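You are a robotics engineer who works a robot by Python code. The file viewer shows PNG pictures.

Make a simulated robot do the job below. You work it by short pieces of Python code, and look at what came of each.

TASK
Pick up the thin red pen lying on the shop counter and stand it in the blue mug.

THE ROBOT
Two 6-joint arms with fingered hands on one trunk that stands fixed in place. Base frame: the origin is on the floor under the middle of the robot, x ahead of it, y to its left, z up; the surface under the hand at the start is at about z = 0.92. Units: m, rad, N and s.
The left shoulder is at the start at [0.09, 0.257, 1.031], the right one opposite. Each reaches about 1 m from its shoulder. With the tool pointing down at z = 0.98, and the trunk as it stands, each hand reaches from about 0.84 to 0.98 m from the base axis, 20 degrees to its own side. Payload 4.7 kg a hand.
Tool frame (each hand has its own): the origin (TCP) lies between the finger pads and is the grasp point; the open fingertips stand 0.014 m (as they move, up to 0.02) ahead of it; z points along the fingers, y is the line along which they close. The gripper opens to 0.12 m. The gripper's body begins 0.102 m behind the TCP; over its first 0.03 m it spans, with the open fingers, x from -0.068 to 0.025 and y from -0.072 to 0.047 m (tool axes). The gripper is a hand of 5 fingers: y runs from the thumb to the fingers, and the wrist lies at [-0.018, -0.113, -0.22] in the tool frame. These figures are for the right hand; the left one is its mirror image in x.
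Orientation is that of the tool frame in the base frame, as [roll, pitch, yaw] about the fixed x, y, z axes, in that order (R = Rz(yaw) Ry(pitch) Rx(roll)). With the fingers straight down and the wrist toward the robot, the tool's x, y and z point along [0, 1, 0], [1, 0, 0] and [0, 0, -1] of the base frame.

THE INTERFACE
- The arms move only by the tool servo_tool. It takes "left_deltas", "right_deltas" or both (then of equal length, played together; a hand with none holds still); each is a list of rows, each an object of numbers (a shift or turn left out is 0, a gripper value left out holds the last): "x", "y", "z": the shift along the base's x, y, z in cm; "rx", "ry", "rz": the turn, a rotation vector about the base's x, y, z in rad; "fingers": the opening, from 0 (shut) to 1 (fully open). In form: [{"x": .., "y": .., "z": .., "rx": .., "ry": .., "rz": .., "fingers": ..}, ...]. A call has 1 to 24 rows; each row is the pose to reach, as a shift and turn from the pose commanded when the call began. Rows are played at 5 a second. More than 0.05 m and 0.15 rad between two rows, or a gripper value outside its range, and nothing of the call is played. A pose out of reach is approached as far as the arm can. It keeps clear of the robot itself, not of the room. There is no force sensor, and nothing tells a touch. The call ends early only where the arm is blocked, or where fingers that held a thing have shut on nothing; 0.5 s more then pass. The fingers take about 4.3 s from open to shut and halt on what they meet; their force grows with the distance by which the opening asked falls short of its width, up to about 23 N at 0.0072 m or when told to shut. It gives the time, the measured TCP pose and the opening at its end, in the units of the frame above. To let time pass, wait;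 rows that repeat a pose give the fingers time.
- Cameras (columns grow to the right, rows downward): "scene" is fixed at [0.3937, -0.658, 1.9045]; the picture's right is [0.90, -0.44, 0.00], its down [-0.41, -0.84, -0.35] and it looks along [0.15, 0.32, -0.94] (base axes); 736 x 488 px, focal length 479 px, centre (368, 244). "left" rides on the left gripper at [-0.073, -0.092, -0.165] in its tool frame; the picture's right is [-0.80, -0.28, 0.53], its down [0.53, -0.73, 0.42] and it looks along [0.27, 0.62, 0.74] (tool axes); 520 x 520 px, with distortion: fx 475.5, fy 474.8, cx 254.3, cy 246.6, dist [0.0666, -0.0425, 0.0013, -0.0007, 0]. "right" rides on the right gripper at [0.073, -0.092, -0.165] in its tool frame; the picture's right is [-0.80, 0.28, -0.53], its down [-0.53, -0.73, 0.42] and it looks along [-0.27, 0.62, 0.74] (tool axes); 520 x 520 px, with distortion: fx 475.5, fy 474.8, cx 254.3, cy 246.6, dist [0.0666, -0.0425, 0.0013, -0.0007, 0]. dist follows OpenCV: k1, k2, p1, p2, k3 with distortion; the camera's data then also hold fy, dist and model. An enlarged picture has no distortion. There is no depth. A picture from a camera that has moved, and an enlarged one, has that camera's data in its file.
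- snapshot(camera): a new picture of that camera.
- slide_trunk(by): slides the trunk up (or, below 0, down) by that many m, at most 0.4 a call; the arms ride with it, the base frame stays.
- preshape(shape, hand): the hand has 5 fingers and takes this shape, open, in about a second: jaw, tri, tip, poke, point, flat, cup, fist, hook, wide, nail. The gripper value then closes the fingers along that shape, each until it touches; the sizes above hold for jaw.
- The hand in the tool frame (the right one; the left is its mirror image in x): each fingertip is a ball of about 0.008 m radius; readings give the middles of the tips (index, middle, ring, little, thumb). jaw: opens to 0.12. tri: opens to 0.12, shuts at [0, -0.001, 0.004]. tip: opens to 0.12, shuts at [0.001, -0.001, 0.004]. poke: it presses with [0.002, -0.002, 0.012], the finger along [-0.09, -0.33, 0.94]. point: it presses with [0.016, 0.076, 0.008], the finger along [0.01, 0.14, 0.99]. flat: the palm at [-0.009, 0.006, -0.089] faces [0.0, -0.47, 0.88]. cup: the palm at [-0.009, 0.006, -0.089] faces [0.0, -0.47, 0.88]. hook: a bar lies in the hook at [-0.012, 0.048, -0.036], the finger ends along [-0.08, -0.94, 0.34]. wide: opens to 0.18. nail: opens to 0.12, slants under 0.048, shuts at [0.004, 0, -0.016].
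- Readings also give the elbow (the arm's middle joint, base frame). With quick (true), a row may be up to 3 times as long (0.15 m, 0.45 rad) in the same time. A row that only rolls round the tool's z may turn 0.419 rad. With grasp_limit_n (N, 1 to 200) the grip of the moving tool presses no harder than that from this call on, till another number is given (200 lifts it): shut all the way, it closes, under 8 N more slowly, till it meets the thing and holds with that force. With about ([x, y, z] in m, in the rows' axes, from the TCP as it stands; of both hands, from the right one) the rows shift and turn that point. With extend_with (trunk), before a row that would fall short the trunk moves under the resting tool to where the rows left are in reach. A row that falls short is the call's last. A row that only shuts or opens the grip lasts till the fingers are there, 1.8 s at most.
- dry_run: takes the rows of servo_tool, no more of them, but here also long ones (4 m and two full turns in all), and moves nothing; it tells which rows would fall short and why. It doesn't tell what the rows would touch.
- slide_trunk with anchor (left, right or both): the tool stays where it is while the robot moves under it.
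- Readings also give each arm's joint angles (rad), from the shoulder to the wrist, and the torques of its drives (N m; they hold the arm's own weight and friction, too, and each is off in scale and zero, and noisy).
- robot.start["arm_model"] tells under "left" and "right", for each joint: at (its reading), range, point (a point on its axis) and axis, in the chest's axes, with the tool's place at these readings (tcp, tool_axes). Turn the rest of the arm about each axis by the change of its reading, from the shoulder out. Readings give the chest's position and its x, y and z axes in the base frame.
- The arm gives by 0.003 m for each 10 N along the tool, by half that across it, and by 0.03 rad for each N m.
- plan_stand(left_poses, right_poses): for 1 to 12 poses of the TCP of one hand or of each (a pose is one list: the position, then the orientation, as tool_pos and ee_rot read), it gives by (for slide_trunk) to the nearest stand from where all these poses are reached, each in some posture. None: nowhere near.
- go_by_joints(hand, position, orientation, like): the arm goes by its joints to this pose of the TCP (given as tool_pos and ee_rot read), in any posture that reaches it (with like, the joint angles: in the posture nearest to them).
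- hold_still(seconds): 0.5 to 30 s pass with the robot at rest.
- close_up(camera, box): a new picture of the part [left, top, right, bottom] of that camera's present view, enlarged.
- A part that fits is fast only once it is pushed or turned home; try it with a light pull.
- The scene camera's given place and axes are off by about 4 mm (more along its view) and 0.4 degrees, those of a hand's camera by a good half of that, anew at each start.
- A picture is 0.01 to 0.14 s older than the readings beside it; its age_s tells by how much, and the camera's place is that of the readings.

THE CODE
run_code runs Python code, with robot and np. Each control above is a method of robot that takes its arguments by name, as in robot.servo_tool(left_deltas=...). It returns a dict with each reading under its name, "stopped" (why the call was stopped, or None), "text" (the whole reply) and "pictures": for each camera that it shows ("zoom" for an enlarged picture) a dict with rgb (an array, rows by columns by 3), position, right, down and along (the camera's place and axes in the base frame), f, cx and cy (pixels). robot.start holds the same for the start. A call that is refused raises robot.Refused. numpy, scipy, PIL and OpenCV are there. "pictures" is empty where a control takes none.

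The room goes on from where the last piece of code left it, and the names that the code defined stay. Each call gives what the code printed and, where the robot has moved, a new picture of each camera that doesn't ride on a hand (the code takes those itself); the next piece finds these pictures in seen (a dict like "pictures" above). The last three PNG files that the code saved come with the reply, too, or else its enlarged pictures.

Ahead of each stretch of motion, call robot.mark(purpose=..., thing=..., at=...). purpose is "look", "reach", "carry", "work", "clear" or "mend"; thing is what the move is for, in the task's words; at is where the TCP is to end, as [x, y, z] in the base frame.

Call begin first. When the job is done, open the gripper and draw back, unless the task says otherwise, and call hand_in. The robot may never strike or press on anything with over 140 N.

Request:
begin()

```text
The code runs in /workdir/runs/start0.
time: 0.0
left_tool_pos: [0.6886, -0.1235, 1.2229]
left_ee_rot: [-3.141, 0.001, 1.571]
left_grip_width: 0.1196
left_shape: jaw
left_fingertips: [[-0.0075, 0.0677, 0.0039], [0.0135, 0.0677, 0.0052], [0.0335, 0.0688, -0.0003], [0.0514, 0.0674, -0.0221], [0.0002, -0.0691, 0.0024]]
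left_joint angles: [2.049, -0.023, 0.0, 0.719, 0.187, -2.025, 0.59]
left_joint torques: [28.01, 14.55, 2.29, 6.07, -1.04, 0.87, -0.23]
left_elbow: [0.4328, 0.0622, 1.1978]
right_tool_pos: [0.3967, -0.5772, 1.2077]
right_ee_rot: [-3.14, -0.003, 1.571]
right_grip_width: 0.1197
right_shape: jaw
right_fingertips: [[0.0072, 0.0674, 0.0039], [-0.0125, 0.0681, 0.005], [-0.0329, 0.0686, 0.0001], [-0.0511, 0.067, -0.0225], [0.0005, -0.0693, 0.0032]]
right_joint angles: [0.88, 1.983, 0.0, 1.632, 1.936, -1.754, 0.291]
right_joint torques: [7.26, 15.73, -0.46, -6.25, -0.37, 1.83, -0.09]
right_elbow: [0.0734, -0.6526, 1.1859]
trunk travel left (down, up): [-0.477, 0.463]
chest position: [0.0035, -0.0042, 1.0008]
chest axes: [[1.0, -0.0004, -0.0034], [0.0004, 1.0, 0.0031], [0.0034, -0.0031, 1.0]]
at 0 s; pictures: scene
```

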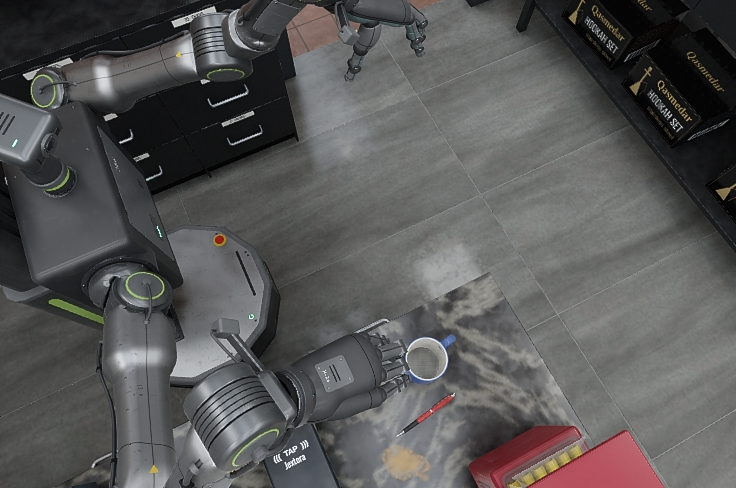

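```python
from PIL import Image
import json
print({k:v for k,v in robot.start.items() if k not in('pictures','text')})
s=robot.start['pictures']['scene']
print({k:v for k,v in s.items() if k!='rgb'})
z=robot.close_up(camera='scene',box=[370,320,490,450])
Z0=z['pictures']['zoom']
print({k:v for k,v in Z0.items() if k!='rgb'},Z0['rgb'].shape)
Image.fromarray(Z0['rgb']).save('z0.png')
r=robot.snapshot(camera='right');R0=r['pictures']['right']
print({k:v for k,v in R0.items() if k!='rgb'})
Image.fromarray(R0['rgb']).save('r0.png')
r=robot.snapshot(camera='left');L0=r['pictures']['left']
Image.fromarray(L0['rgb']).save('l0.png')
```

```text
{'stopped': None, 'time': 0.0, 'left_tool_pos': [0.6886, -0.1235, 1.2229], 'left_ee_rot': [-3.141, 0.001, 1.571], 'left_grip_width': 0.1196, 'left_shape': 'jaw', 'left_fingertips': [[-0.0075, 0.0677, 0.0039], [0.0135, 0.0677, 0.0052], [0.0335, 0.0688, -0.0003], [0.0514, 0.0674, -0.0221], [0.0002, -0.0691, 0.0024]], 'left_joint angles': [2.049, -0.023, 0.0, 0.719, 0.187, -2.025, 0.59], 'left_joint torques': [28.01, 14.55, 2.29, 6.07, -1.04, 0.87, -0.23], 'left_elbow': [0.4328, 0.0622, 1.1978], 'right_tool_pos': [0.3967, -0.5772, 1.2077], 'right_ee_rot': [-3.14, -0.003, 1.571], 'right_grip_width': 0.1197, 'right_shape': 'jaw', 'right_fingertips': [[0.0072, 0.0674, 0.0039], [-0.0125, 0.0681, 0.005], [-0.0329, 0.0686, 0.0001], [-0.0511, 0.067, -0.0225], [0.0005, -0.0693, 0.0032]], 'right_joint angles': [0.88, 1.983, 0.0, 1.632, 1.936, -1.754, 0.291], 'right_joint torques': [7.26, 15.73, -0.46, -6.25, -0.37, 1.83, -0.09], 'right_elbow': [0.0734, -0.6526, 1.1859], 'trunk travel left (down, up)': [-0.477, 0.463], 'chest position': [0.0035, -0.0042, 1.0008], 'chest axes': [[1.0, -0.0004, -0.0034], [0.0004, 1.0, 0.0031], [0.0034, -0.0031, 1.0]], 'arm_model':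 {'left': {'at': [2.04971, -0.02251, 0.0, 0.7182, 0.1864, -2.02493, 0.58975], 'range': [[-1.15192, 2.96706], [-0.40143, 2.56563], [0.0, 0.0], [0.03491, 2.51327], [-2.86234, 2.86234], [-2.00713, 2.00713], [-3.00197, 3.00197]], 'point': [[0.0666, 0.1944, 0.0], [0.0863, 0.2604, 0.031], [0.194, 0.2052, 0.073], [0.4302, 0.068, 0.1985], [0.4936, 0.0134, 0.2688], [0.5663, -0.0964, 0.4472], [0.5996, -0.0966, 0.4034]], 'axis': [[0.001, -0.9562, -0.2926], [-0.4638, -0.2596, 0.8471], [0.0, 0.0, 0.0], [-0.2799, -0.8642, -0.4181], [-0.3278, 0.4954, -0.8045], [-0.4422, -0.8329, -0.3327], [-0.6064, 0.0044, 0.7951]], 'slides': [False, False, False, False, False, False, False], 'tcp': [0.681, -0.1155, 0.2276], 'tool_axes': [[0.0, 1.0, -0.0055], [1.0, 0.0, 0.0058], [0.0058, -0.0055, -1.0]]}, 'right': {'at': [0.88034, 1.98252, 0.0, 1.63241, 1.93487, -1.75388, 0.29234], 'range': [[-1.15192, 2.96706], [-0.40143, 2.56563], [0.0, 0.0], [0.03491, 2.51327], [-2.86234, 2.86234], [-2.00713, 2.00713], [-3.00197, 3.00197]], 'point': [[0.0666, -0.1882, 0.0011], [0.0838, -0.2613, 0.0092], [0.0726, -0.3801, 0.0558], [0.0671, -0.6498, 0.1885], [0.1321, -0.6493, 0.2763], [0.2737, -0.5858, 0.4346], [0.307, -0.586, 0.3909]], 'axis': [[-0.001, -0.9544, 0.2985], [-0.6343, -0.2301, -0.738], [0.0, 0.0, 0.0], [-0.7681, 0.2954, 0.5681], [0.6385, 0.2868, 0.7142], [0.2287, -0.9568, 0.1798], [0.6064, -0.0045, -0.7952]], 'slides': [False, False, False, False, False, False, False], 'tcp': [0.3884, -0.5691, 0.2149], 'tool_axes': [[0.0005, 1.0, -0.0053], [1.0, -0.0005, 0.0058], [0.0058, -0.0053, -1.0]]}}}
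{'position': array([ 0.3937, -0.658 ,  1.9045]), 'right': array([ 0.8989, -0.4381,  0.    ]), 'down': array([-0.4102, -0.8416, -0.3513]), 'along': array([ 0.1539,  0.3158, -0.9363]), 'f': 479.4, 'cx': 368.0, 'cy': 244.0, 'age_s': 0.021}
{'position': array([ 0.3937, -0.658 ,  1.9045]), 'right': array([ 0.8989, -0.4381,  0.    ]), 'down': array([-0.4102, -0.8416, -0.3513]), 'along': array([ 0.1539,  0.3158, -0.9363]), 'f': 1799.5, 'cx': 135.3, 'cy': -285.3, 'age_s': 0.021} (488, 736, 3)
{'position': array([ 0.3048, -0.5039,  1.3742]), 'right': array([ 0.2805, -0.8034,  0.5252]), 'down': array([-0.7328, -0.5326, -0.4234]), 'along': array([ 0.62  , -0.266 , -0.7382]), 'f': 475.5, 'cx': 254.3, 'cy': 246.6, 'fy': 474.8, 'dist': array([ 0.0666, -0.0425,  0.0013, -0.0007,  0.    ]), 'model': 'radial', 'age_s': 0.032}
at 0 s; pictures: z0.png, r0.png, l0.png
```

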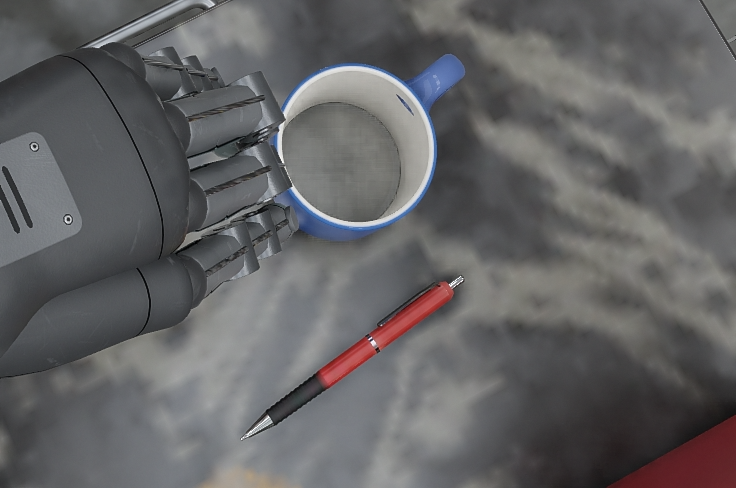

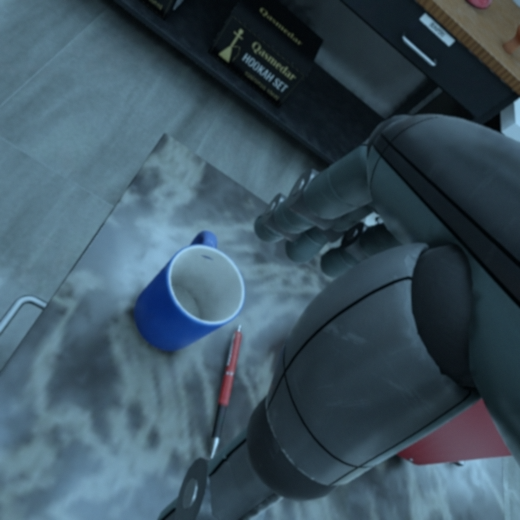

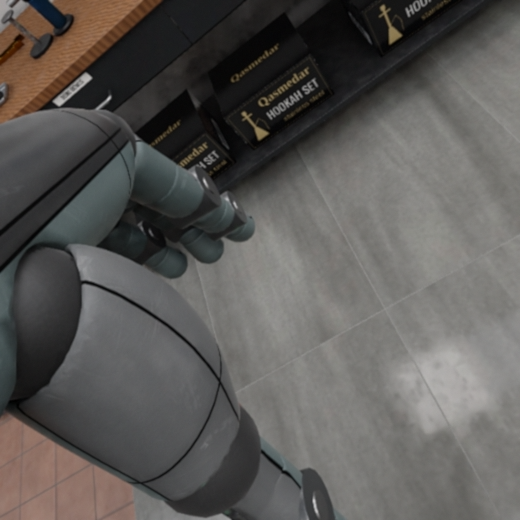

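```python
import cv2
from scipy.spatial.transform import Rotation as Rot
def ray(c,u,v):
    if 'dist' in c and c['dist'] is not None:
        K=np.array([[c['f'],0,c['cx']],[0,c.get('fy',c['f']),c['cy']],[0,0,1]])
        x,y=cv2.undistortPoints(np.array([[[u,v]]],float),K,np.array(c['dist']))[0,0]
    else:
        x=(u-c['cx'])/c['f'];y=(v-c['cy'])/c.get('fy',c['f'])
    d=np.array(c['right'])*x+np.array(c['down'])*y+np.array(c['along'])
    return np.array(c['position']),d/np.linalg.norm(d)
def onz(c,u,v,z):
    p,d=ray(c,u,v);return p+d*(z-p[2])/d[2]
def tri(*rs):
    A=np.zeros((3,3));b=np.zeros(3)
    for p,d in rs:
        M=np.eye(3)-np.outer(d,d);A+=M;b+=M@p
    X=np.linalg.solve(A,b)
    return X,[float(np.linalg.norm(np.cross(X-p,d))) for p,d in rs]
def proj(c,X):
    q=np.array(X)-c['position'];x=q@c['right']/(q@c['along']);y=q@c['down']/(q@c['along'])
    if 'dist' in c and c['dist'] is not None:
        k=c['dist'];r2=x*x+y*y;s=1+k[0]*r2+k[1]*r2*r2
        x,y=x*s+2*k[2]*x*y+k[3]*(r2+2*x*x),y*s+k[2]*(r2+2*y*y)+2*k[3]*x*y
    return np.array([c['cx']+c['f']*x,c['cy']+c.get('fy',c['f'])*y])
def cu(cam,box,name):
    c=robot.close_up(camera=cam,box=box)['pictures']['zoom'];Image.fromarray(c['rgb']).save(name);return c
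RZ1=cu('right',[150,310,310,470],'a.png')
RZ2=cu('right',[120,215,270,365],'b.png')
SZ=cu('scene',[250,250,610,488],'c.png')
for c in (RZ1,RZ2,SZ): print({k:v for k,v in c.items() if k!='rgb'},c['rgb'].shape)
print(onz(Z0,241,440,.925),onz(Z0,464,278,.925))
```

```text
{'position': array([ 0.3048, -0.5039,  1.3742]), 'right': array([ 0.2805, -0.8034,  0.5252]), 'down': array([-0.7328, -0.5326, -0.4234]), 'along': array([ 0.62  , -0.266 , -0.7382]), 'f': 1551.2, 'cx': 338.5, 'cy': -202.8, 'age_s': 0.032} (520, 520, 3)
{'position': array([ 0.3048, -0.5039,  1.3742]), 'right': array([ 0.2805, -0.8034,  0.5252]), 'down': array([-0.7328, -0.5326, -0.4234]), 'along': array([ 0.62  , -0.266 , -0.7382]), 'f': 1652.6, 'cx': 464.7, 'cy': 109.8, 'age_s': 0.032} (520, 520, 3)
{'position': array([ 0.3937, -0.658 ,  1.9045]), 'right': array([ 0.8989, -0.4381,  0.    ]), 'down': array([-0.4102, -0.8416, -0.3513]), 'along': array([ 0.1539,  0.3158, -0.9363]), 'f': 980.0, 'cx': 241.2, 'cy': -10.8, 'age_s': 0.021} (488, 736, 3)
[ 0.43129028 -0.70265945  0.925     ] [ 0.57128418 -0.68390552  0.925     ]
at 0 s; pictures: a.png, b.png, c.png
```

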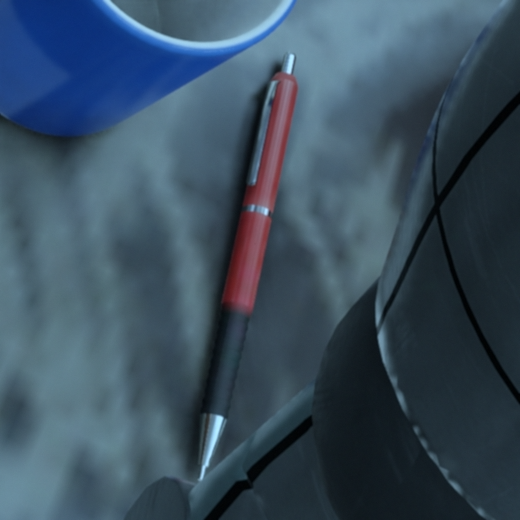

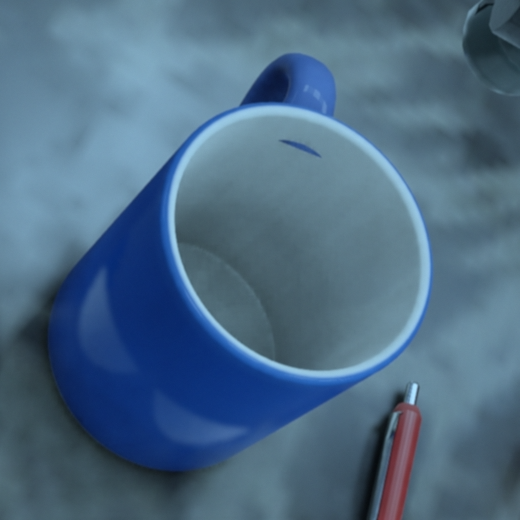

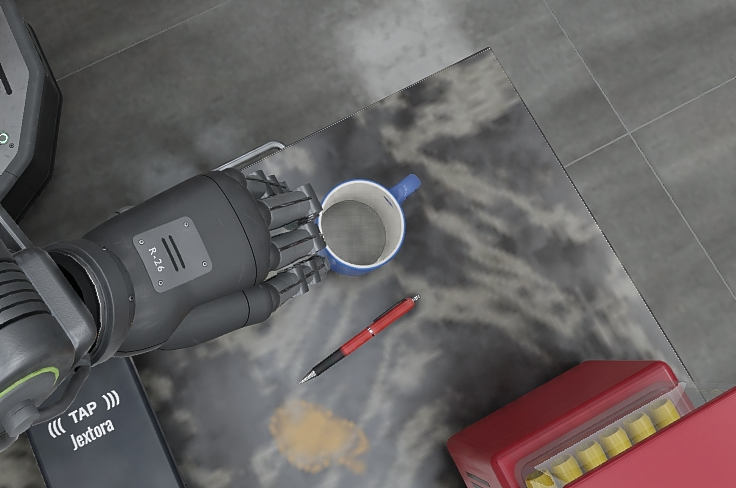

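```python
for n,a,b in [('tip',(241,440),(201,480)),('btn',(463,278),(290.5,54)),('ring',(373.5,344),(257.5,210)),('red/black',(322,381),(237,309)),('cone',(270,418),(214,416))]:
    print(n,tri(ray(Z0,*a),ray(RZ1,*b)))
print('mark',tri(ray(Z0,405,105),ray(RZ2,300,148)))
print('corner',tri(ray(SZ,490,47),ray(R0,165,133)))
from scipy.optimize import least_squares
rimS=[(357,64),(436,143),(357,227),(300,85),(411,88),(412,203),(305,206)]
rimR=[(265,102),(431,272),(320,383),(163,215),(190,135),(385,155),(400,352),(215,335),(178,280)]
def res(p):
    r=[np.linalg.norm(onz(Z0,u,v,p[2])[:2]-p[:2])-p[3] for u,v in rimS]+[np.linalg.norm(onz(RZ2,u,v,p[2])[:2]-p[:2])-p[3] for u,v in rimR]
    return r
o=least_squares(res,[.53,-.59,1.02,.04]);print(o.x,np.round(o.fun,4))
for uv in [(49,335),(85,430),(160,470)]: print(onz(RZ2,*uv,.92), np.linalg.norm(onz(RZ2,*uv,.92)[:2]-o.x[:2]))
for uv in [(447,441),(585,360),(667,360),(127,357),(186,488)]: print(uv,onz(SZ,*uv,.92),onz(SZ,*uv,1.05))
print(onz(R0,398,455,.92),onz(R0,413,463,.92))
```

```text
tip (array([ 0.43122337, -0.70275969,  0.92413955]), [0.00011708200022590465, 0.00011708200022583874])
btn (array([ 0.57099313, -0.68332871,  0.9257217 ]), [0.00044840384622192304, 0.000448403846222051])
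ring (array([ 0.51389496, -0.69125855,  0.92544649]), [0.000730021475038898, 0.0007300214750385945])
red/black (array([ 0.4815227 , -0.69563323,  0.92533776]), [0.0004278658279051493, 0.000427865827905381])
cone (array([ 0.44925524, -0.69989245,  0.92481021]), [1.4232875555367078e-05, 1.423287555530981e-05])
mark (array([ 0.57227036, -0.59696549,  1.0012478 ]), [0.0008482674772560936, 0.0008482674772561893])
corner (array([ 0.76178828, -0.49798059,  0.92093792]), [0.0007952151625164076, 0.0007952151625162386])
[ 0.53852601 -0.6039024   1.01530139  0.03917053] [-0.0011  0.      0.0002 -0.0012 -0.0004 -0.0008 -0.0002  0.0008 -0.
  0.0003  0.0004  0.0012  0.0005  0.0002  0.0002  0.    ]
[ 0.52484226 -0.57070203  0.92      ] 0.03590973933258359
[ 0.50444055 -0.59301399  0.92      ] 0.035782342521635924
[ 0.50491328 -0.61849223  0.92      ] 0.03664258585595069
(447, 441) [ 0.53135298 -0.80518852  0.92      ] [ 0.51317635 -0.78575276  1.05      ]
(585, 360) [ 0.68285913 -0.80193994  0.92      ] [ 0.64467661 -0.78293314  1.05      ]
(667, 360) [ 0.75211357 -0.83569272  0.92      ] [ 0.70478623 -0.81222898  1.05      ]
(127, 357) [ 0.29710681 -0.61099888  0.92      ] [ 0.30986162 -0.61720522  1.05      ]
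(186, 488) [ 0.30054294 -0.73558772  0.92      ] [ 0.31284403 -0.72534252  1.05      ]
[ 0.53475134 -0.94055529  0.92      ] [ 0.53574013 -0.96585606  0.92      ]
at 0 s; pictures: none, as the robot has not moved
```

```python
TIP=np.array([0.4312,-0.7028,0.925]);BTN=np.array([0.571,-0.6833,0.925])
pd=(BTN-TIP)/np.linalg.norm(BTN-TIP)
MUG=np.array([0.5385,-0.6039,1.0153])
Rg=np.column_stack([pd,np.cross([0,0,-1],pd),[0,0,-1]])
print(Rg,Rot.from_matrix(Rg).as_euler('xyz'))
st=robot.start
def pose(r): return np.array(r['right_tool_pos']),Rot.from_euler('xyz',r['right_ee_rot']).as_matrix()
def row(p0,R0_,p,R,f=None):
    d=(p-p0)*100;w=Rot.from_matrix(R@R0_.T).as_rotvec()
    o=dict(x=float(d[0]),y=float(d[1]),z=float(d[2]),rx=float(w[0]),ry=float(w[1]),rz=float(w[2]))
    if f is not None:o['fingers']=float(f)
    return o
def Rplace(phi,a):
    phi=np.radians(phi);a=np.radians(a);h=np.array([np.cos(phi),np.sin(phi),0]);u=np.array([0,0,1.])
    z=h*np.cos(a)-u*np.sin(a);x=-h*np.sin(a)-u*np.cos(a)
    return np.column_stack([x,np.cross(z,x),z])
p0,Rs=pose(st)
G=TIP+pd*0.036
am=st['arm_model']['right']
def fk(q,ch=np.array(st['chest position']),ca=np.array(st['chest axes'])):
    T=np.eye(4);pts=[]
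    for i in range(7):
        pts.append((T@np.r_[am['point'][i],1])[:3])
        ax=np.array(am['axis'][i])
        if np.linalg.norm(ax)<.5: continue
        R=Rot.from_rotvec(ax/np.linalg.norm(ax)*(q[i]-am['at'][i])).as_matrix();M=np.eye(4);M[:3,:3]=R;M[:3,3]=np.array(am['point'][i])-R@am['point'][i];T=T@M
    p=(T@np.r_[am['tcp'],1])[:3];R=T[:3,:3]@np.array(am['tool_axes']).T
    return ch+ca.T@p,ca.T@R,np.array([ch+ca.T@x for x in pts])
print(fk(st['right_joint angles'])[:2])
idx=[0,1,3,4,5,6]
def ik(p,R,q0,dz=0):
    ch=np.array(st['chest position'])+[0,0,dz]
    def f(x):
        q=np.zeros(7);q[idx]=x;a,b,_=fk(q,ch);return np.r_[a-p,0.3*Rot.from_matrix(b@R.T).as_rotvec()]
    rg=np.array(am['range'])[idx]
    o=least_squares(f,np.clip(np.array(q0)[idx],rg[:,0]+1e-4,rg[:,1]-1e-4),bounds=(rg[:,0],rg[:,1]));q=np.zeros(7);q[idx]=o.x
    return q,np.linalg.norm(o.fun),fk(q,ch)[2]
def slerp(Ra,Rb,t): return Rot.from_rotvec(Rot.from_matrix(Rb@Ra.T).as_rotvec()*t).as_matrix()@Ra
def follow(q,pa,Ra,pb,Rb,n=8,dz=0):
    e=0
    for t in np.linspace(0,1,n+1)[1:]:
        q,er,pts=ik(pa+(pb-pa)*t,slerp(Ra,Rb,t),q,dz);e=max(e,er)
    return q,e,pts
np.set_printoptions(precision=4,suppress=True,linewidth=150)
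qg,e,pts=follow(st['right_joint angles'],p0,Rs,G,Rg);print('grasp',qg,e,pts[3:])
ql,e,pts=follow(qg,G,Rg,G+[0,0,.15],Rg);print('lift',ql,e)
for phi in(-170,-150,-130,-110,-90,-70,-50):
  for a in (20,):
    q,e,pts=follow(ql,G+[0,0,.15],Rg,MUG+[0,0,.13],Rplace(phi,a))
    q2,e2,pts=follow(q,MUG+[0,0,.13],Rplace(phi,a),MUG+[0,0,.02],Rplace(phi,a),3)
    print(phi,a,'turn',round(np.linalg.norm(Rot.from_matrix(Rplace(phi,a)@Rg.T).as_rotvec()),2),q.round(2),round(e,3),q2.round(2),round(e2,3),pts[3],pts[5])
print(robot.dry_run(right_deltas=[row(p0,Rs,G+[0,0,.12],Rg),row(p0,Rs,G,Rg),row(p0,Rs,G+[0,0,.15],Rg),row(p0,Rs,MUG+[0,0,.13],Rplace(-90,20)),row(p0,Rs,MUG+[0,0,.02],Rplace(-90,20))])['text'])
```

```text
[[ 0.99041166  0.13814755  0.        ]
 [ 0.13814755 -0.99041166  0.        ]
 [ 0.          0.         -1.        ]] [3.14159265 0.         0.13859078]
(array([ 0.3921892 , -0.57409628,  1.21265029]), array([[-2.83847747e-04,  1.00002104e+00,  1.86695178e-03],
       [ 1.00001636e+00,  2.46867024e-04, -2.30305748e-03],
       [-2.30508658e-03,  1.86493712e-03, -1.00003706e+00]]))
grasp [ 0.3161  1.6698  0.      1.8904  1.1066 -1.9414  1.6446] 0.036547891963595765 [[ 0.1341 -0.6883  1.058 ]
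 [ 0.2377 -0.6763  1.0903]
 [ 0.4335 -0.588   1.1453]
 [ 0.438  -0.6207  1.1014]]
lift [ 0.548   1.8191  0.      1.7608  1.2345 -2.0071  1.4747] 0.02986631185641844
-170 20 turn 1.22 [-0.29  2.57  0.    1.65  1.61 -1.77  0.88] 0.221 [-0.42  2.57  0.    1.71  1.69 -1.64  1.04] 0.217 [ 0.2009 -0.5108  1.3263] [ 0.4968 -0.5421  1.1891]
-150 20 turn 1.27 [-0.18  2.57  0.    1.84  1.38 -1.57  0.8 ] 0.187 [-0.33  2.57  0.    1.92  1.41 -1.47  1.  ] 0.183 [ 0.1809 -0.5075  1.3367] [ 0.4657 -0.4935  1.1753]
-130 20 turn 1.4 [ 1.13  0.68  0.    1.64 -1.06 -2.01 -0.96] 0.183 [ 0.89  0.61  0.    1.78 -1.06 -2.01 -0.83] 0.055 [ 0.4244 -0.4574  0.8275] [ 0.6023 -0.3661  1.087 ]
-110 20 turn 1.59 [ 1.05  0.75  0.    1.87 -0.72 -2.01 -0.98] 0.12 [ 0.8   0.69  0.    2.03 -0.72 -2.01 -0.85] 0.063 [ 0.3911 -0.4973  0.8158] [ 0.5285 -0.3682  1.0837]
-90 20 turn 1.81 [ 0.87  1.32  0.    2.17  0.42 -2.01 -0.42] 0.07 [ 0.64  1.2   0.    2.28  0.23 -2.01 -0.35] 0.037 [ 0.2685 -0.643   0.919 ] [ 0.4138 -0.4279  1.119 ]
-70 20 turn 2.06 [ 0.77  1.57  0.    2.21  0.8  -1.71 -0.28] 0.041 [ 0.4   1.64  0.    2.35  0.62 -1.53 -0.01] 0.0 [ 0.147  -0.6876  1.0498] [ 0.3632 -0.454   1.1275]
-50 20 turn 2.33 [ 0.52  1.92  0.    2.11  1.1  -1.09 -0.28] 0.042 [ 0.16  1.92  0.    2.29  0.65 -1.01  0.12] 0.052 [ 0.102  -0.6677  1.1522] [ 0.3671 -0.4766  1.1277]
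right hand would fall short: row 1, 2, 3, 4, 5 (row 1: the arm can't take that pose from this posture; short by 0.211 m and 1.396 rad; the last pose is in reach with the trunk moved by 0.15 m; with extend_with the robot looks for a place from which the rows are in reach)
right fingertips at the last pose, as now bent (base frame): [[0.605, -0.603, 1.029], [0.605, -0.611, 1.048], [0.606, -0.613, 1.068], [0.604, -0.599, 1.093], [0.468, -0.605, 1.036]]
at 0 s; pictures: scene
```

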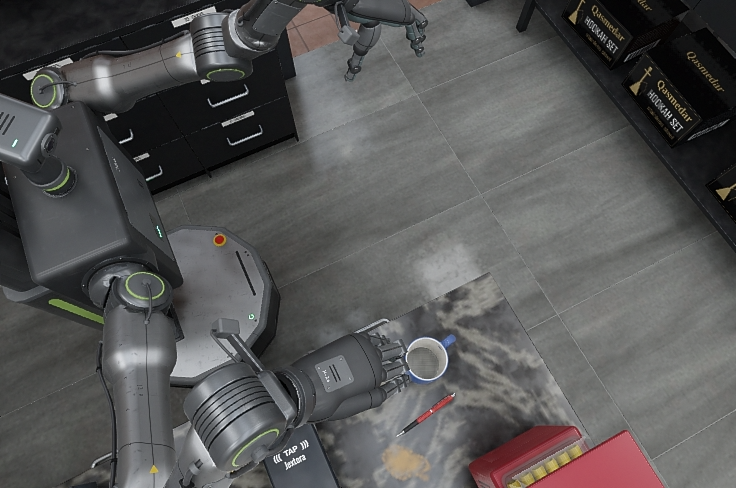

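```python
rg=np.array(am['range'])
def marg(q): return min((q-rg[:,0])[idx].min(),(rg[:,1]-q)[idx].min())
for dz in (0.1,0.15,0.2,0.25,0.3,0.35):
    ps=p0+[0,0,dz]
    qa,ea,_=follow(st['right_joint angles'],ps,Rs,G+[0,0,.12],Rg,8,dz)
    qg,e,pts=follow(qa,G+[0,0,.12],Rg,G,Rg,3,dz);print('dz',dz,'above',qa.round(2),round(ea,3),'grasp',qg.round(2),round(e,3),pts[3])
    for phi in(-110,-90,-70,-50):
        a=20
        q,e,pts=follow(qa,G+[0,0,.12],Rg,MUG+[0,0,.13],Rplace(phi,a),8,dz)
        q2,e2,pts=follow(q,MUG+[0,0,.13],Rplace(phi,a),MUG+[0,0,.02],Rplace(phi,a),3,dz)
        print('   ',phi,q.round(2),round(e,3),q2.round(2),round(e2,3),pts[3],pts[5])
def P(p,R): return list(map(float,np.r_[p,Rot.from_matrix(R).as_euler('xyz')]))
print(robot.plan_stand(right_poses=[P(G,Rg),P(G+[0,0,.1],Rg)]))
```

```text
dz 0.1 above [ 0.37  1.67  0.    1.87  1.11 -1.98  1.61] 0.033 grasp [ 0.16  1.54  0.    1.95  0.96 -1.86  1.71] 0.0 [ 0.127  -0.6927  1.0955]
    -110 [ 0.82  0.7   0.    2.02 -0.72 -2.01 -0.86] 0.105 [ 0.61  0.65  0.    2.1  -0.69 -2.01 -0.71] 0.046 [ 0.3403 -0.4985  0.8532] [ 0.5096 -0.372   1.1035]
    -90 [ 0.66  1.22  0.    2.27  0.26 -2.01 -0.35] 0.053 [ 0.5   0.95  0.    2.32 -0.09 -2.01 -0.47] 0.023 [ 0.2713 -0.5973  0.9086] [ 0.4249 -0.4051  1.125 ]
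    -70 [ 0.42  1.65  0.    2.34  0.65 -1.53 -0.02] 0.019 [ 0.22  1.41  0.    2.41  0.35 -1.54 -0.05] 0.0 [ 0.1473 -0.6859  1.0442] [ 0.3632 -0.454   1.1275]
    -50 [ 0.2   1.92  0.    2.28  0.7  -1.02  0.08] 0.052 [-0.23  1.92  0.    2.35  0.14 -0.94  0.5 ] 0.049 [ 0.101  -0.6714  1.24  ] [ 0.3467 -0.4949  1.1142]
dz 0.15 above [ 0.25  1.65  0.    1.91  1.08 -1.9   1.68] 0.041 grasp [ 0.12  1.43  0.    1.95  0.84 -1.86  1.7 ] 0.0 [ 0.1256 -0.6895  1.098 ]
    -110 [ 0.72  0.68  0.    2.07 -0.71 -2.01 -0.79] 0.1 [ 0.54  0.63  0.    2.11 -0.67 -2.01 -0.64] 0.032 [ 0.3165 -0.497   0.8799] [ 0.5025 -0.3752  1.1205]
    -90 [ 0.58  1.1   0.    2.3   0.1  -2.01 -0.4 ] 0.048 [ 0.4   0.86  0.    2.32 -0.19 -1.93 -0.48] 0.011 [ 0.2497 -0.5787  0.9136] [ 0.4251 -0.4031  1.1275]
    -70 [ 0.32  1.57  0.    2.38  0.52 -1.53 -0.  ] 0.015 [ 0.14  1.26  0.    2.4   0.2  -1.52 -0.13] 0.0 [ 0.1402 -0.6727  1.0286] [ 0.3632 -0.454   1.1275]
    -50 [ 0.    1.92  0.    2.33  0.44 -0.98  0.28] 0.047 [-0.4   1.92  0.    2.34 -0.1  -0.9   0.67] 0.039 [ 0.099 -0.673  1.285] [ 0.3317 -0.512   1.1197]
dz 0.2 above [ 0.18  1.58  0.    1.94  1.   -1.87  1.71] 0.048 grasp [ 0.08  1.32  0.    1.94  0.71 -1.85  1.67] 0.0 [ 0.1227 -0.6805  1.0983]
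    -110 [ 0.63  0.66  0.    2.1  -0.69 -2.01 -0.72] 0.088 [ 0.46  0.58  0.    2.09 -0.68 -1.95 -0.58] 0.016 [ 0.2904 -0.4856  0.9011] [ 0.5006 -0.3764  1.1275]
    -90 [ 0.51  0.97  0.    2.32 -0.06 -2.01 -0.46] 0.043 [ 0.3   0.77  0.    2.29 -0.29 -1.82 -0.48] 0.0 [ 0.2218 -0.5568  0.9216] [ 0.4251 -0.4031  1.1275]
    -70 [ 0.23  1.44  0.    2.4   0.38 -1.55 -0.04] 0.012 [ 0.07  1.11  0.    2.38  0.07 -1.46 -0.21] 0.0 [ 0.1257 -0.6503  1.0161] [ 0.3632 -0.454   1.1275]
    -50 [-0.19  1.92  0.    2.35  0.19 -0.94  0.47] 0.035 [-0.33  1.62  0.    2.32 -0.04 -0.84  0.34] 0.023 [ 0.0599 -0.6954  1.2202] [ 0.3225 -0.5229  1.1275]
dz 0.25 above [ 0.13  1.48  0.    1.95  0.89 -1.86  1.71] 0.054 grasp [ 0.06  1.2   0.    1.91  0.58 -1.83  1.63] 0.0 [ 0.1185 -0.6658  1.1   ]
    -110 [ 0.55  0.63  0.    2.11 -0.67 -2.01 -0.66] 0.072 [ 0.38  0.52  0.    2.05 -0.72 -1.85 -0.5 ] 0.0 [ 0.2624 -0.4677  0.9219] [ 0.5006 -0.3764  1.1275]
    -90 [ 0.42  0.88  0.    2.32 -0.17 -1.95 -0.48] 0.037 [ 0.22  0.68  0.    2.24 -0.38 -1.69 -0.47] 0.0 [ 0.1927 -0.5314  0.9354] [ 0.4251 -0.4031  1.1275]
    -70 [ 0.16  1.29  0.    2.41  0.23 -1.53 -0.11] 0.008 [ 0.01  0.97  0.    2.33 -0.05 -1.37 -0.28] 0.0 [ 0.1063 -0.621   1.0115] [ 0.3632 -0.454   1.1275]
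    -50 [-0.37  1.92  0.    2.34 -0.05 -0.9   0.64] 0.017 [-0.27  1.35  0.    2.28 -0.   -0.82  0.03] 0.001 [ 0.0389 -0.6844  1.1565] [ 0.3225 -0.5229  1.1275]
dz 0.3 above [ 0.1   1.37  0.    1.95  0.76 -1.86  1.69] 0.059 grasp [ 0.04  1.09  0.    1.86  0.46 -1.78  1.58] 0.0 [ 0.1136 -0.6465  1.1056]
    -110 [ 0.48  0.6   0.    2.1  -0.68 -1.97 -0.59] 0.06 [ 0.31  0.46  0.    1.99 -0.77 -1.74 -0.43] 0.0 [ 0.236  -0.449   0.9484] [ 0.5006 -0.3764  1.1275]
    -90 [ 0.32  0.79  0.    2.3  -0.27 -1.84 -0.48] 0.025 [ 0.15  0.59  0.    2.18 -0.46 -1.56 -0.44] 0.0 [ 0.1647 -0.5045  0.9563] [ 0.4251 -0.4031  1.1275]
    -70 [ 0.09  1.14  0.    2.38  0.1  -1.48 -0.19] 0.001 [-0.04  0.85  0.    2.27 -0.15 -1.26 -0.33] 0.0 [ 0.0853 -0.5877  1.0168] [ 0.3632 -0.454   1.1275]
    -50 [-0.36  1.71  0.    2.32 -0.07 -0.85  0.45] 0.0 [-0.26  1.15  0.    2.22 -0.02 -0.77 -0.15] 0.0 [ 0.0237 -0.6574  1.129 ] [ 0.3225 -0.523   1.1275]
dz 0.35 above [ 0.07  1.25  0.    1.92  0.64 -1.84  1.64] 0.064 grasp [ 0.02  0.99  0.    1.8   0.35 -1.72  1.53] 0.0 [ 0.1091 -0.624   1.1164]
    -110 [ 0.39  0.53  0.    2.06 -0.72 -1.87 -0.52] 0.039 [ 0.25  0.41  0.    1.92 -0.81 -1.64 -0.34] 0.0 [ 0.2129 -0.4306  0.9803] [ 0.5006 -0.3764  1.1275]
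    -90 [ 0.24  0.7   0.    2.26 -0.36 -1.72 -0.47] 0.011 [ 0.09  0.52  0.    2.1  -0.54 -1.42 -0.4 ] 0.0 [ 0.14   -0.478   0.9843] [ 0.4251 -0.4031  1.1275]
    -70 [ 0.02  1.    0.    2.34 -0.03 -1.39 -0.27] 0.0 [-0.09  0.73  0.    2.18 -0.25 -1.13 -0.36] 0.0 [ 0.066  -0.5536  1.0322] [ 0.3632 -0.454   1.1275]
    -50 [-0.27  1.39  0.    2.29  0.   -0.83  0.08] 0.0 [-0.26  0.99  0.    2.14 -0.06 -0.68 -0.28] 0.0 [ 0.011  -0.6244  1.121 ] [ 0.3225 -0.523   1.1275]
{'stopped': None, 'text': 'by: 0.0', 'by': 0.0, 'pictures': {}}
at 0 s; pictures: scene
```

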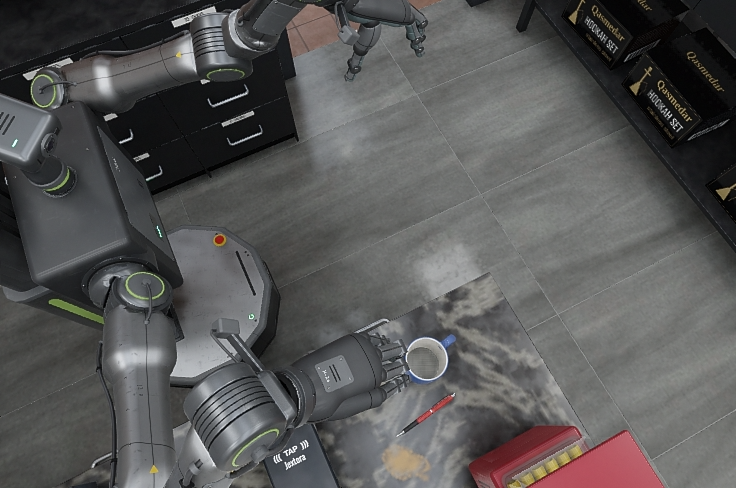

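```python
SZ2=cu('scene',[40,340,264,488],'a.png')
SZ3=cu('scene',[160,370,340,488],'b.png')
SZ4=cu('scene',[450,340,674,488],'c.png')
S0=st['pictures']['scene']
for uv in [(195,460),(175,430),(185,485),(225,475),(265,460),(312,424),(340,487),(100,462),(60,487)]: print(uv,onz(S0,*uv,.92),onz(S0,*uv,1.0))
for t in (0.05,0.1,0.2,0.4,0.6):
    print(t,robot.dry_run(right_deltas=[row(p0,Rs,p0+(G+[0,0,.12]-p0)*t,slerp(Rs,Rg,t))])['text'].split('\n')[0])
```

```text
(195, 460) [ 0.0741 -0.5728  0.92  ] [ 0.1001 -0.5797  1.    ]
(175, 430) [ 0.0567 -0.506   0.92  ] [ 0.0841 -0.5183  1.    ]
(185, 485) [ 0.0439 -0.605   0.92  ] [ 0.0723 -0.6093  1.    ]
(225, 475) [ 0.116  -0.6215  0.92  ] [ 0.1385 -0.6245  1.    ]
(265, 460) [ 0.1922 -0.6304  0.92  ] [ 0.2086 -0.6326  1.    ]
(312, 424) [ 0.2968 -0.611   0.92  ] [ 0.3047 -0.6148  1.    ]
(340, 487) [ 0.2996 -0.7333  0.92  ] [ 0.3072 -0.7272  1.    ]
(100, 462) [-0.087  -0.4981  0.92  ] [-0.0479 -0.5111  1.    ]
(60, 487) [-0.1642 -0.5072  0.92  ] [-0.1189 -0.5195  1.    ]
0.05 right hand would fall short: row 1 (row 1: the arm can't take that pose from this posture; short by 0.006 m and 0.035 rad; the last pose is in reach with the trunk moved by -0.05 m; with extend_with the robot looks for a place from which the rows are in reach)
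0.1 right hand would fall short: row 1 (row 1: the arm can't take that pose from this posture; short by 0.018 m and 0.105 rad; the last pose is in reach with the trunk moved by -0.05 m; with extend_with the robot looks for a place from which the rows are in reach)
0.2 right hand would fall short: row 1 (row 1: the arm can't take that pose from this posture; short by 0.039 m and 0.244 rad; the last pose is in reach with the trunk moved by -0.05 m; with extend_with the robot looks for a place from which the rows are in reach)
0.4 right hand would fall short: row 1 (row 1: the arm can't take that pose from this posture; short by 0.082 m and 0.541 rad; the last pose is in reach with the trunk moved by -0.05 m; with extend_with the robot looks for a place from which the rows are in reach)
0.6 right hand would fall short: row 1 (row 1: the arm can't take that pose from this posture; short by 0.125 m and 0.82 rad; the last pose is in reach with the trunk moved by -0.05 m; with extend_with the robot looks for a place from which the rows are in reach)
at 0 s; pictures: scene, a.png, b.png, c.png
```

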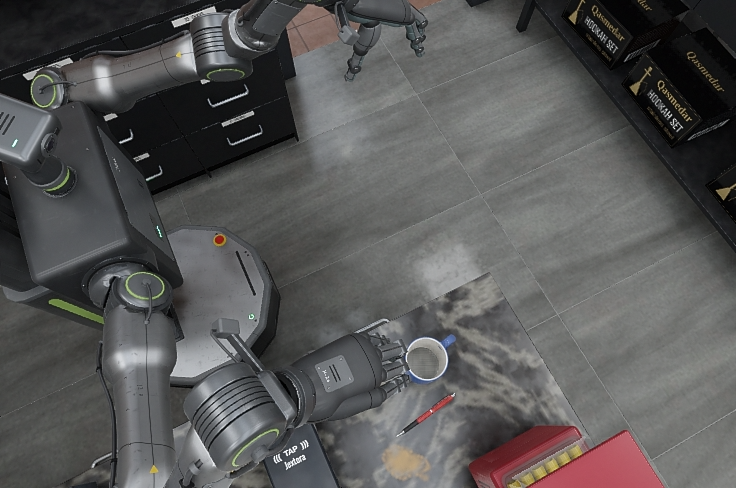

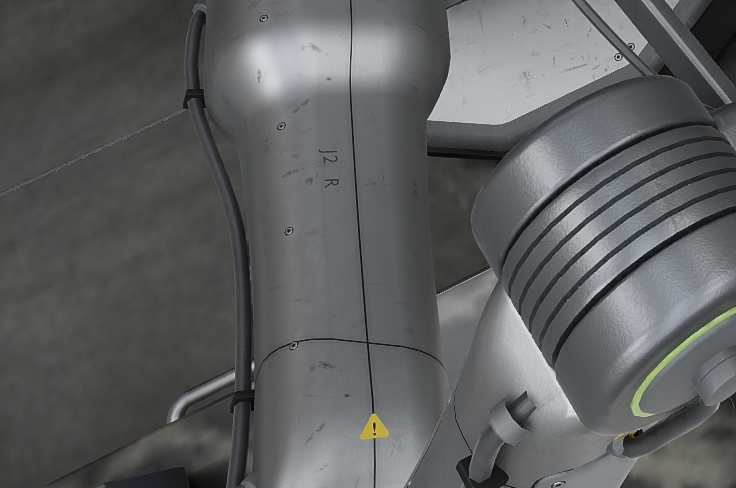

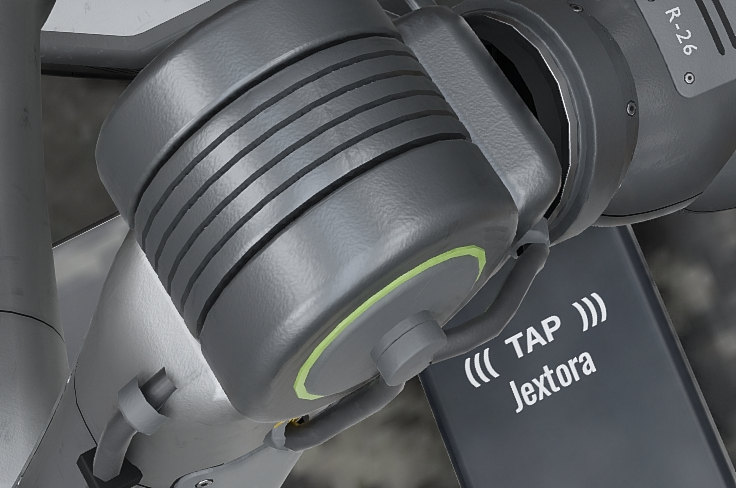

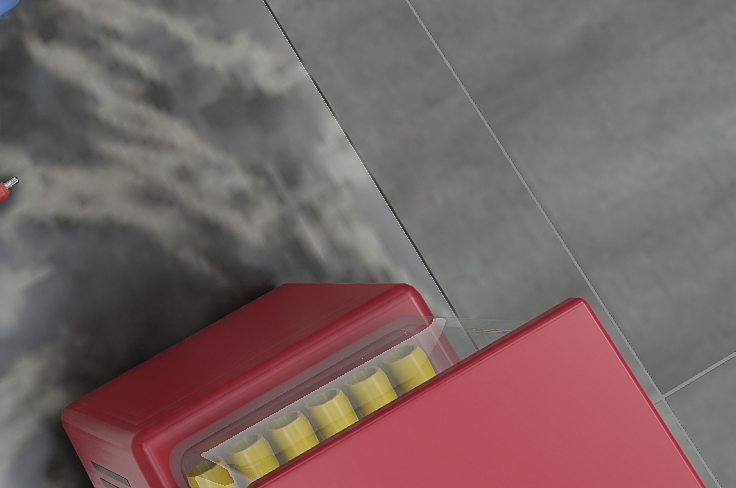

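```python
q0=np.array(st['right_joint angles'])
def jpath(qa,qb,n,dz=0):
    ch=np.array(st['chest position'])+[0,0,dz]
    return [fk(qa+(qb-qa)*t,ch) for t in np.linspace(0,1,n+1)[1:]]
for dz in (-0.05,0,0.05,0.1,0.15):
    qg,e,pts=ik(G,Rg,[0,2.3,0,1.9,.6,-1.6,1.9],dz);print('dz',dz,'grasp',qg.round(2),round(e,3),pts[3])
    qa,e,pts=ik(G+[0,0,.1],Rg,qg,dz);print('      above',qa.round(2),round(e,3),pts[3])
    for phi in(-100,-90,-80,-70,-60):
        a=20
        q,e,pts=ik(MUG+[0,0,.12],Rplace(phi,a),[0,2.3,0,2.3,.6,-1.4,.5],dz)
        q2,e2,pts=ik(MUG+[0,0,.02],Rplace(phi,a),[0,2.3,0,2.3,.6,-1.4,.5],dz)
        print('   ',phi,q.round(2),round(e,3),q2.round(2),round(e2,3),pts[3],pts[5])
```

```text
dz -0.05 grasp [-0.08  2.19  0.    1.81  1.51 -1.42  1.73] 0.0 [ 0.1111 -0.6166  1.196 ]
      above [-0.02  2.33  0.    1.64  1.68 -1.46  1.53] 0.0 [ 0.106  -0.5776  1.2446]
    -100 [ 0.03  2.57  0.    2.04  1.09 -1.16  0.55] 0.06 [-0.15  2.57  0.    2.17  0.94 -1.18  0.82] 0.054 [ 0.1382 -0.5027  1.3022] [ 0.4088 -0.4297  1.1325]
    -90 [ 0.05  2.57  0.    2.06  1.07 -1.06  0.5 ] 0.03 [-0.14  2.57  0.    2.2   0.86 -1.12  0.81] 0.024 [ 0.1358 -0.5025  1.3029] [ 0.4024 -0.4239  1.1294]
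    -80 [ 0.07  2.56  0.    2.06  1.07 -0.97  0.44] 0.0 [-0.1   2.52  0.    2.23  0.78 -1.06  0.76] 0.0 [ 0.1252 -0.5189  1.2934] [ 0.3919 -0.4258  1.1275]
    -70 [ 0.25  2.34  0.    2.1   1.03 -0.98  0.2 ] 0.0 [ 0.13  2.19  0.    2.27  0.75 -1.11  0.4 ] 0.0 [ 0.0878 -0.6155  1.2009] [ 0.3632 -0.4539  1.1275]
    -60 [ 0.61  1.92  0.    2.11  1.07 -1.23 -0.23] 0.005 [ 0.34  1.92  0.    2.26  0.8  -1.19  0.05] 0.022 [ 0.1008 -0.666   1.1076] [ 0.3602 -0.4672  1.1309]
dz 0 grasp [-0.18  2.17  0.    1.86  1.45 -1.34  1.82] 0.0 [ 0.1203 -0.6225  1.2352]
      above [-0.03  2.25  0.    1.73  1.59 -1.45  1.63] 0.0 [ 0.1069 -0.6002  1.2686]
    -100 [-0.05  2.57  0.    2.11  1.02 -1.17  0.68] 0.055 [-0.25  2.57  0.    2.22  0.85 -1.2   0.97] 0.056 [ 0.1631 -0.5052  1.3442] [ 0.4078 -0.432   1.1389]
    -90 [-0.03  2.57  0.    2.13  0.97 -1.09  0.65] 0.025 [-0.25  2.57  0.    2.25  0.75 -1.15  0.97] 0.027 [ 0.1631 -0.5052  1.3442] [ 0.4006 -0.4264  1.1327]
    -80 [ 0.    2.53  0.    2.15  0.92 -1.02  0.59] 0.0 [-0.24  2.54  0.    2.28  0.64 -1.1   0.94] 0.0 [ 0.158  -0.5147  1.3389] [ 0.3919 -0.4258  1.1275]
    -70 [ 0.21  2.25  0.    2.19  0.89 -1.06  0.29] 0.0 [-0.03  2.2   0.    2.33  0.58 -1.12  0.57] 0.0 [ 0.1053 -0.6133  1.2517] [ 0.3632 -0.4539  1.1275]
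    -60 [ 0.48  1.92  0.    2.19  0.95 -1.21 -0.1 ] 0.016 [ 0.17  1.92  0.    2.33  0.63 -1.16  0.2 ] 0.022 [ 0.102  -0.6676  1.1525] [ 0.3596 -0.4667  1.1267]
dz 0.05 grasp [-0.34  2.21  0.    1.9   1.41 -1.2   1.93] 0.0 [ 0.1406 -0.6155  1.2895]
      above [-0.08  2.19  0.    1.81  1.51 -1.42  1.73] 0.0 [ 0.1111 -0.6166  1.296 ]
    -100 [-0.15  2.57  0.    2.17  0.94 -1.18  0.82] 0.054 [-0.36  2.57  0.    2.25  0.75 -1.21  1.1 ] 0.062 [ 0.1889 -0.5087  1.3828] [ 0.404  -0.4368  1.1464]
    -90 [-0.14  2.57  0.    2.2   0.86 -1.12  0.81] 0.024 [-0.37  2.57  0.    2.29  0.62 -1.18  1.11] 0.033 [ 0.1914 -0.5092  1.3815] [ 0.3958 -0.4319  1.1374]
    -80 [-0.1   2.52  0.    2.23  0.78 -1.06  0.76] 0.0 [-0.39  2.57  0.    2.32  0.5  -1.15  1.13] 0.003 [ 0.195  -0.5098  1.3796] [ 0.3892 -0.4288  1.1284]
    -70 [ 0.13  2.19  0.    2.27  0.75 -1.11  0.4 ] 0.0 [-0.24  2.29  0.    2.36  0.39 -1.12  0.83] 0.0 [ 0.138  -0.593   1.3205] [ 0.3632 -0.4539  1.1275]
    -60 [ 0.34  1.92  0.    2.26  0.8  -1.19  0.05] 0.022 [-0.    1.92  0.    2.37  0.44 -1.12  0.35] 0.016 [ 0.1022 -0.6693  1.1969] [ 0.3535 -0.4721  1.124 ]
dz 0.1 grasp [ 0.16  1.54  0.    1.95  0.96 -1.86  1.71] 0.0 [ 0.127  -0.6927  1.0955]
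      above [ 0.32  1.67  0.    1.89  1.11 -1.94  1.64] 0.0 [ 0.1341 -0.6883  1.158 ]
    -100 [-0.25  2.57  0.    2.22  0.85 -1.2   0.97] 0.056 [-0.48  2.57  0.    2.28  0.64 -1.22  1.23] 0.07 [ 0.2142 -0.5133  1.4181] [ 0.398  -0.4441  1.1558]
    -90 [-0.25  2.57  0.    2.25  0.75 -1.15  0.97] 0.027 [-0.5   2.57  0.    2.31  0.5  -1.21  1.25] 0.042 [ 0.219  -0.5143  1.4148] [ 0.3888 -0.4402  1.1446]
    -80 [-0.24  2.54  0.    2.28  0.64 -1.1   0.94] 0.0 [-0.53  2.57  0.    2.34  0.36 -1.2   1.26] 0.014 [ 0.225  -0.5157  1.4105] [ 0.3811 -0.4383  1.133 ]
    -70 [-0.03  2.2   0.    2.33  0.58 -1.12  0.57] 0.0 [-0.48  2.42  0.    2.37  0.21 -1.17  1.12] 0.0 [ 0.1914 -0.5623  1.3845] [ 0.3632 -0.4539  1.1275]
    -60 [ 0.17  1.92  0.    2.33  0.63 -1.16  0.2 ] 0.022 [-0.18  1.92  0.    2.38  0.24 -1.08  0.5 ] 0.004 [ 0.1014 -0.671   1.2414] [ 0.3434 -0.4827  1.1258]
dz 0.15 grasp [ 0.12  1.43  0.    1.95  0.84 -1.86  1.7 ] 0.0 [ 0.1256 -0.6895  1.098 ]
      above [ 0.22  1.63  0.    1.93  1.05 -1.88  1.7 ] 0.0 [ 0.1285 -0.6913  1.185 ]
    -100 [-0.36  2.57  0.    2.25  0.75 -1.21  1.1 ] 0.062 [-0.6   2.57  0.    2.29  0.54 -1.23  1.35] 0.082 [ 0.2379 -0.5188  1.4503] [ 0.3903 -0.4535  1.1677]
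    -90 [-0.37  2.57  0.    2.29  0.62 -1.18  1.11] 0.033 [-0.63  2.57  0.    2.32  0.38 -1.23  1.37] 0.055 [ 0.2443 -0.5206  1.4447] [ 0.38   -0.4509  1.1547]
    -80 [-0.39  2.57  0.    2.32  0.5  -1.15  1.13] 0.003 [-0.67  2.57  0.    2.34  0.23 -1.25  1.38] 0.027 [ 0.2517 -0.5228  1.4376] [ 0.3712 -0.4507  1.1412]
    -70 [-0.24  2.29  0.    2.36  0.39 -1.12  0.83] 0.0 [-0.72  2.56  0.    2.35  0.07 -1.25  1.39] 0.0 [ 0.2573 -0.5282  1.4285] [ 0.3632 -0.4539  1.1274]
    -60 [-0.    1.92  0.    2.37  0.44 -1.12  0.35] 0.016 [-0.09  1.57  0.    2.39  0.21 -1.16  0.16] 0.0 [ 0.0885 -0.6956  1.1496] [ 0.3398 -0.4867  1.1275]
at 0 s; pictures: none, as the robot has not moved
```

```python
qg,e,pts=ik(G,Rg,[0,2.3,0,1.9,.6,-1.6,1.9])
A=G+[0,0,.065]
qa,e,pts=ik(A,Rg,qg);print(qa)
def jposes(qa,qb,pa,Ra,pb,Rb,n,bulge=0,ease=True):
    fa=fk(qa);fb=fk(qb);out=[]
    for t in np.linspace(0,1,n+1)[1:]:
        if ease:t=0.5*t+0.5*(3*t*t-2*t**3)
        q=qa+(qb-qa)*t;q=q+np.array([0,1,0,0,0,0,0])*bulge*np.sin(np.pi*t)
        p,R,_=fk(q);R=Rot.from_matrix(R).as_matrix()
        p=p+(pa-fa[0])*(1-t)+(pb-fb[0])*t
        w=Rot.from_matrix(Ra@fa[1].T).as_rotvec()*(1-t)+Rot.from_matrix(Rb@fb[1].T).as_rotvec()*t
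        out.append((p,Rot.from_rotvec(w).as_matrix()@R))
    return out
path1=jposes(q0,qa,p0,Rs,A,Rg,14)
def show(path,p,R):
    for a,b in path:
        print(a,Rot.from_matrix(b).as_euler('xyz'),round(np.linalg.norm(a-p),3),round(Rot.from_matrix(b@R.T).magnitude(),3));p,R=a,b
show(path1,p0,Rs)
print(robot.dry_run(right_deltas=[row(p0,Rs,*x) for x in path1]+[row(p0,Rs,G-[0,0,.015],Rg)])['text'])
Rp=Rplace(-73,20)
ql,_,_=ik(G+[0,0,.12],Rg,qa)
qp,e,_=ik(MUG+[0,0,.125],Rp,[0,2.3,0,2.3,.6,-1.4,.5]);print(qp,e)
path2=jposes(ql,qp,G+[0,0,.12],Rg,MUG+[0,0,.125],Rp,6,ease=False)
show(path2,G+[0,0,.12],Rg)
print(robot.dry_run(right_deltas=[row(p0,Rs,*x) for x in path1+[(G,Rg),(G+[0,0,.12],Rg)]+path2+[(MUG+[0,0,.01],Rp)]])['text'])
```

```text
[-0.0618  2.205   0.      1.7863  1.5314 -1.4344  1.698 ]
[ 0.4022 -0.5809  1.1994] [-3.1198 -0.0182  1.4976] 0.011 0.077
[ 0.4092 -0.5861  1.1885] [-3.0946 -0.0331  1.402 ] 0.014 0.099
[ 0.4172 -0.5926  1.175 ] [-3.0672 -0.0442  1.2888] 0.017 0.116
[ 0.4257 -0.6005  1.1595] [-3.0412 -0.0492  1.163 ] 0.019 0.127
[ 0.4342 -0.6096  1.1421] [-3.0202 -0.0474  1.0296] 0.021 0.134
[ 0.4422 -0.6199  1.1234] [-3.0071 -0.0396  0.8939] 0.023 0.136
[ 0.4493 -0.631   1.1039] [-3.004  -0.0281  0.7605] 0.024 0.134
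[ 0.4553 -0.6425  1.0841] [-3.011  -0.0157  0.6334] 0.024 0.128
[ 0.46   -0.6541  1.0645] [-3.0268 -0.005   0.5159] 0.023 0.119
[ 0.4633 -0.6653  1.0457] [-3.0489  0.0025  0.4104] 0.022 0.108
[ 0.4654 -0.6756  1.0283] [-3.0744  0.006   0.319 ] 0.02 0.095
[ 0.4665 -0.6847  1.0129] [-3.1     0.0059  0.2428] 0.018 0.08
[ 0.4669 -0.6922  1.    ] [-3.1231  0.0034  0.1825] 0.015 0.064
[ 0.4669 -0.6978  0.99  ] [3.1416 0.     0.1386] 0.011 0.048
every row is in reach
right fingertips at the last pose, as now bent (base frame): [[0.482, -0.762, 0.908], [0.462, -0.765, 0.907], [0.442, -0.769, 0.912], [0.424, -0.769, 0.934], [0.456, -0.628, 0.909]]
[ 0.141   2.355   0.      2.1758  0.9028 -1.0251  0.3953] 8.003106702561596e-11
[ 0.4767 -0.6915  1.0551] [3.0254 0.1219 0.4135] 0.016 0.328
[ 0.4876 -0.6831  1.0679] [2.9326 0.2902 0.6682] 0.019 0.334
[ 0.4997 -0.6715  1.0833] [2.8709 0.4955 0.9077] 0.023 0.338
[ 0.5127 -0.6554  1.101 ] [2.8501 0.7281 1.1471] 0.027 0.343
[ 0.526  -0.6332  1.1204] [2.8995 0.9772 1.4235] 0.032 0.346
[ 0.5385 -0.6039  1.1403] [-3.1416  1.2217  1.8675] 0.038 0.349
every row is in reach
right fingertips at the last pose, as now bent (base frame): [[0.603, -0.583, 1.019], [0.605, -0.591, 1.038], [0.606, -0.593, 1.058], [0.6, -0.579, 1.083], [0.472, -0.625, 1.026]]
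at 0 s; pictures: scene
```

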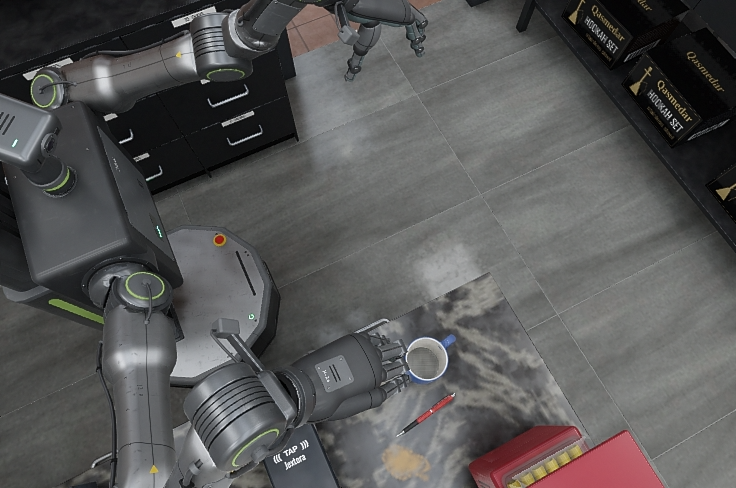

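```python
robot.mark(purpose='reach',thing='thin red pen',at=[float(x) for x in G])
r=robot.preshape(shape='nail',hand='right');print(r['right_fingertips'],r['right_grip_width'])
pc,Rc=pose(r)
rows=[row(p0,Rs,*x,f=0.17) for x in path1]
r=robot.servo_tool(right_deltas=rows);print(r['text'])
R1=robot.snapshot(camera='right')['pictures']['right'];Image.fromarray(R1['rgb']).save('a.png')
SZ=cu('scene',[330,330,520,470],'b.png')
```

```text
[[0.0013, 0.0631, 0.0044], [-0.0113, -0.0042, -0.0503], [-0.0305, -0.0076, -0.0628], [-0.0435, -0.0105, -0.0672], [-0.0002, -0.0691, 0.0019]] 0.1162
time: 5.0
left_tool_pos: [0.6891, -0.1233, 1.2218]
left_ee_rot: [-3.141, -0.001, 1.571]
left_grip_width: 0.1196
left_shape: jaw
left_fingertips: [[-0.0075, 0.0677, 0.0039], [0.0135, 0.0677, 0.0052], [0.0335, 0.0688, -0.0003], [0.0514, 0.0674, -0.0221], [0.0002, -0.0691, 0.0024]]
left_joint angles: [2.053, -0.023, 0.0, 0.712, 0.187, -2.023, 0.588]
left_joint torques: [29.02, 15.39, 1.89, 6.4, -0.86, 0.9, -0.17]
left_elbow: [0.4359, 0.0668, 1.1975]
right_tool_pos: [0.4665, -0.6957, 0.9907]
right_ee_rot: [-3.14, 0.001, 0.139]
right_grip_width: 0.0217
right_shape: nail
right_fingertips: [[0.0026, 0.019, -0.0149], [-0.0098, -0.004, -0.0558], [-0.031, -0.0081, -0.0665], [-0.0432, -0.0099, -0.0726], [0.0035, -0.02, -0.0164]]
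right_joint angles: [-0.014, 2.182, 0.0, 1.805, 1.515, -1.482, 1.7]
right_joint torques: [10.14, 21.11, -0.42, -8.79, -1.25, -0.22, -0.2]
right_elbow: [0.1026, -0.616, 1.2447]
right joints allow a turn about the tool's z of: [0.698, 0.0]
trunk travel left (down, up): [-0.477, 0.463]
chest position: [0.0037, -0.0042, 1.0008]
chest axes: [[1.0, 0.0, -0.0036], [0.0, 1.0, 0.0031], [0.0036, -0.0031, 1.0]]
at 5 s; pictures: scene, a.png, b.png
```

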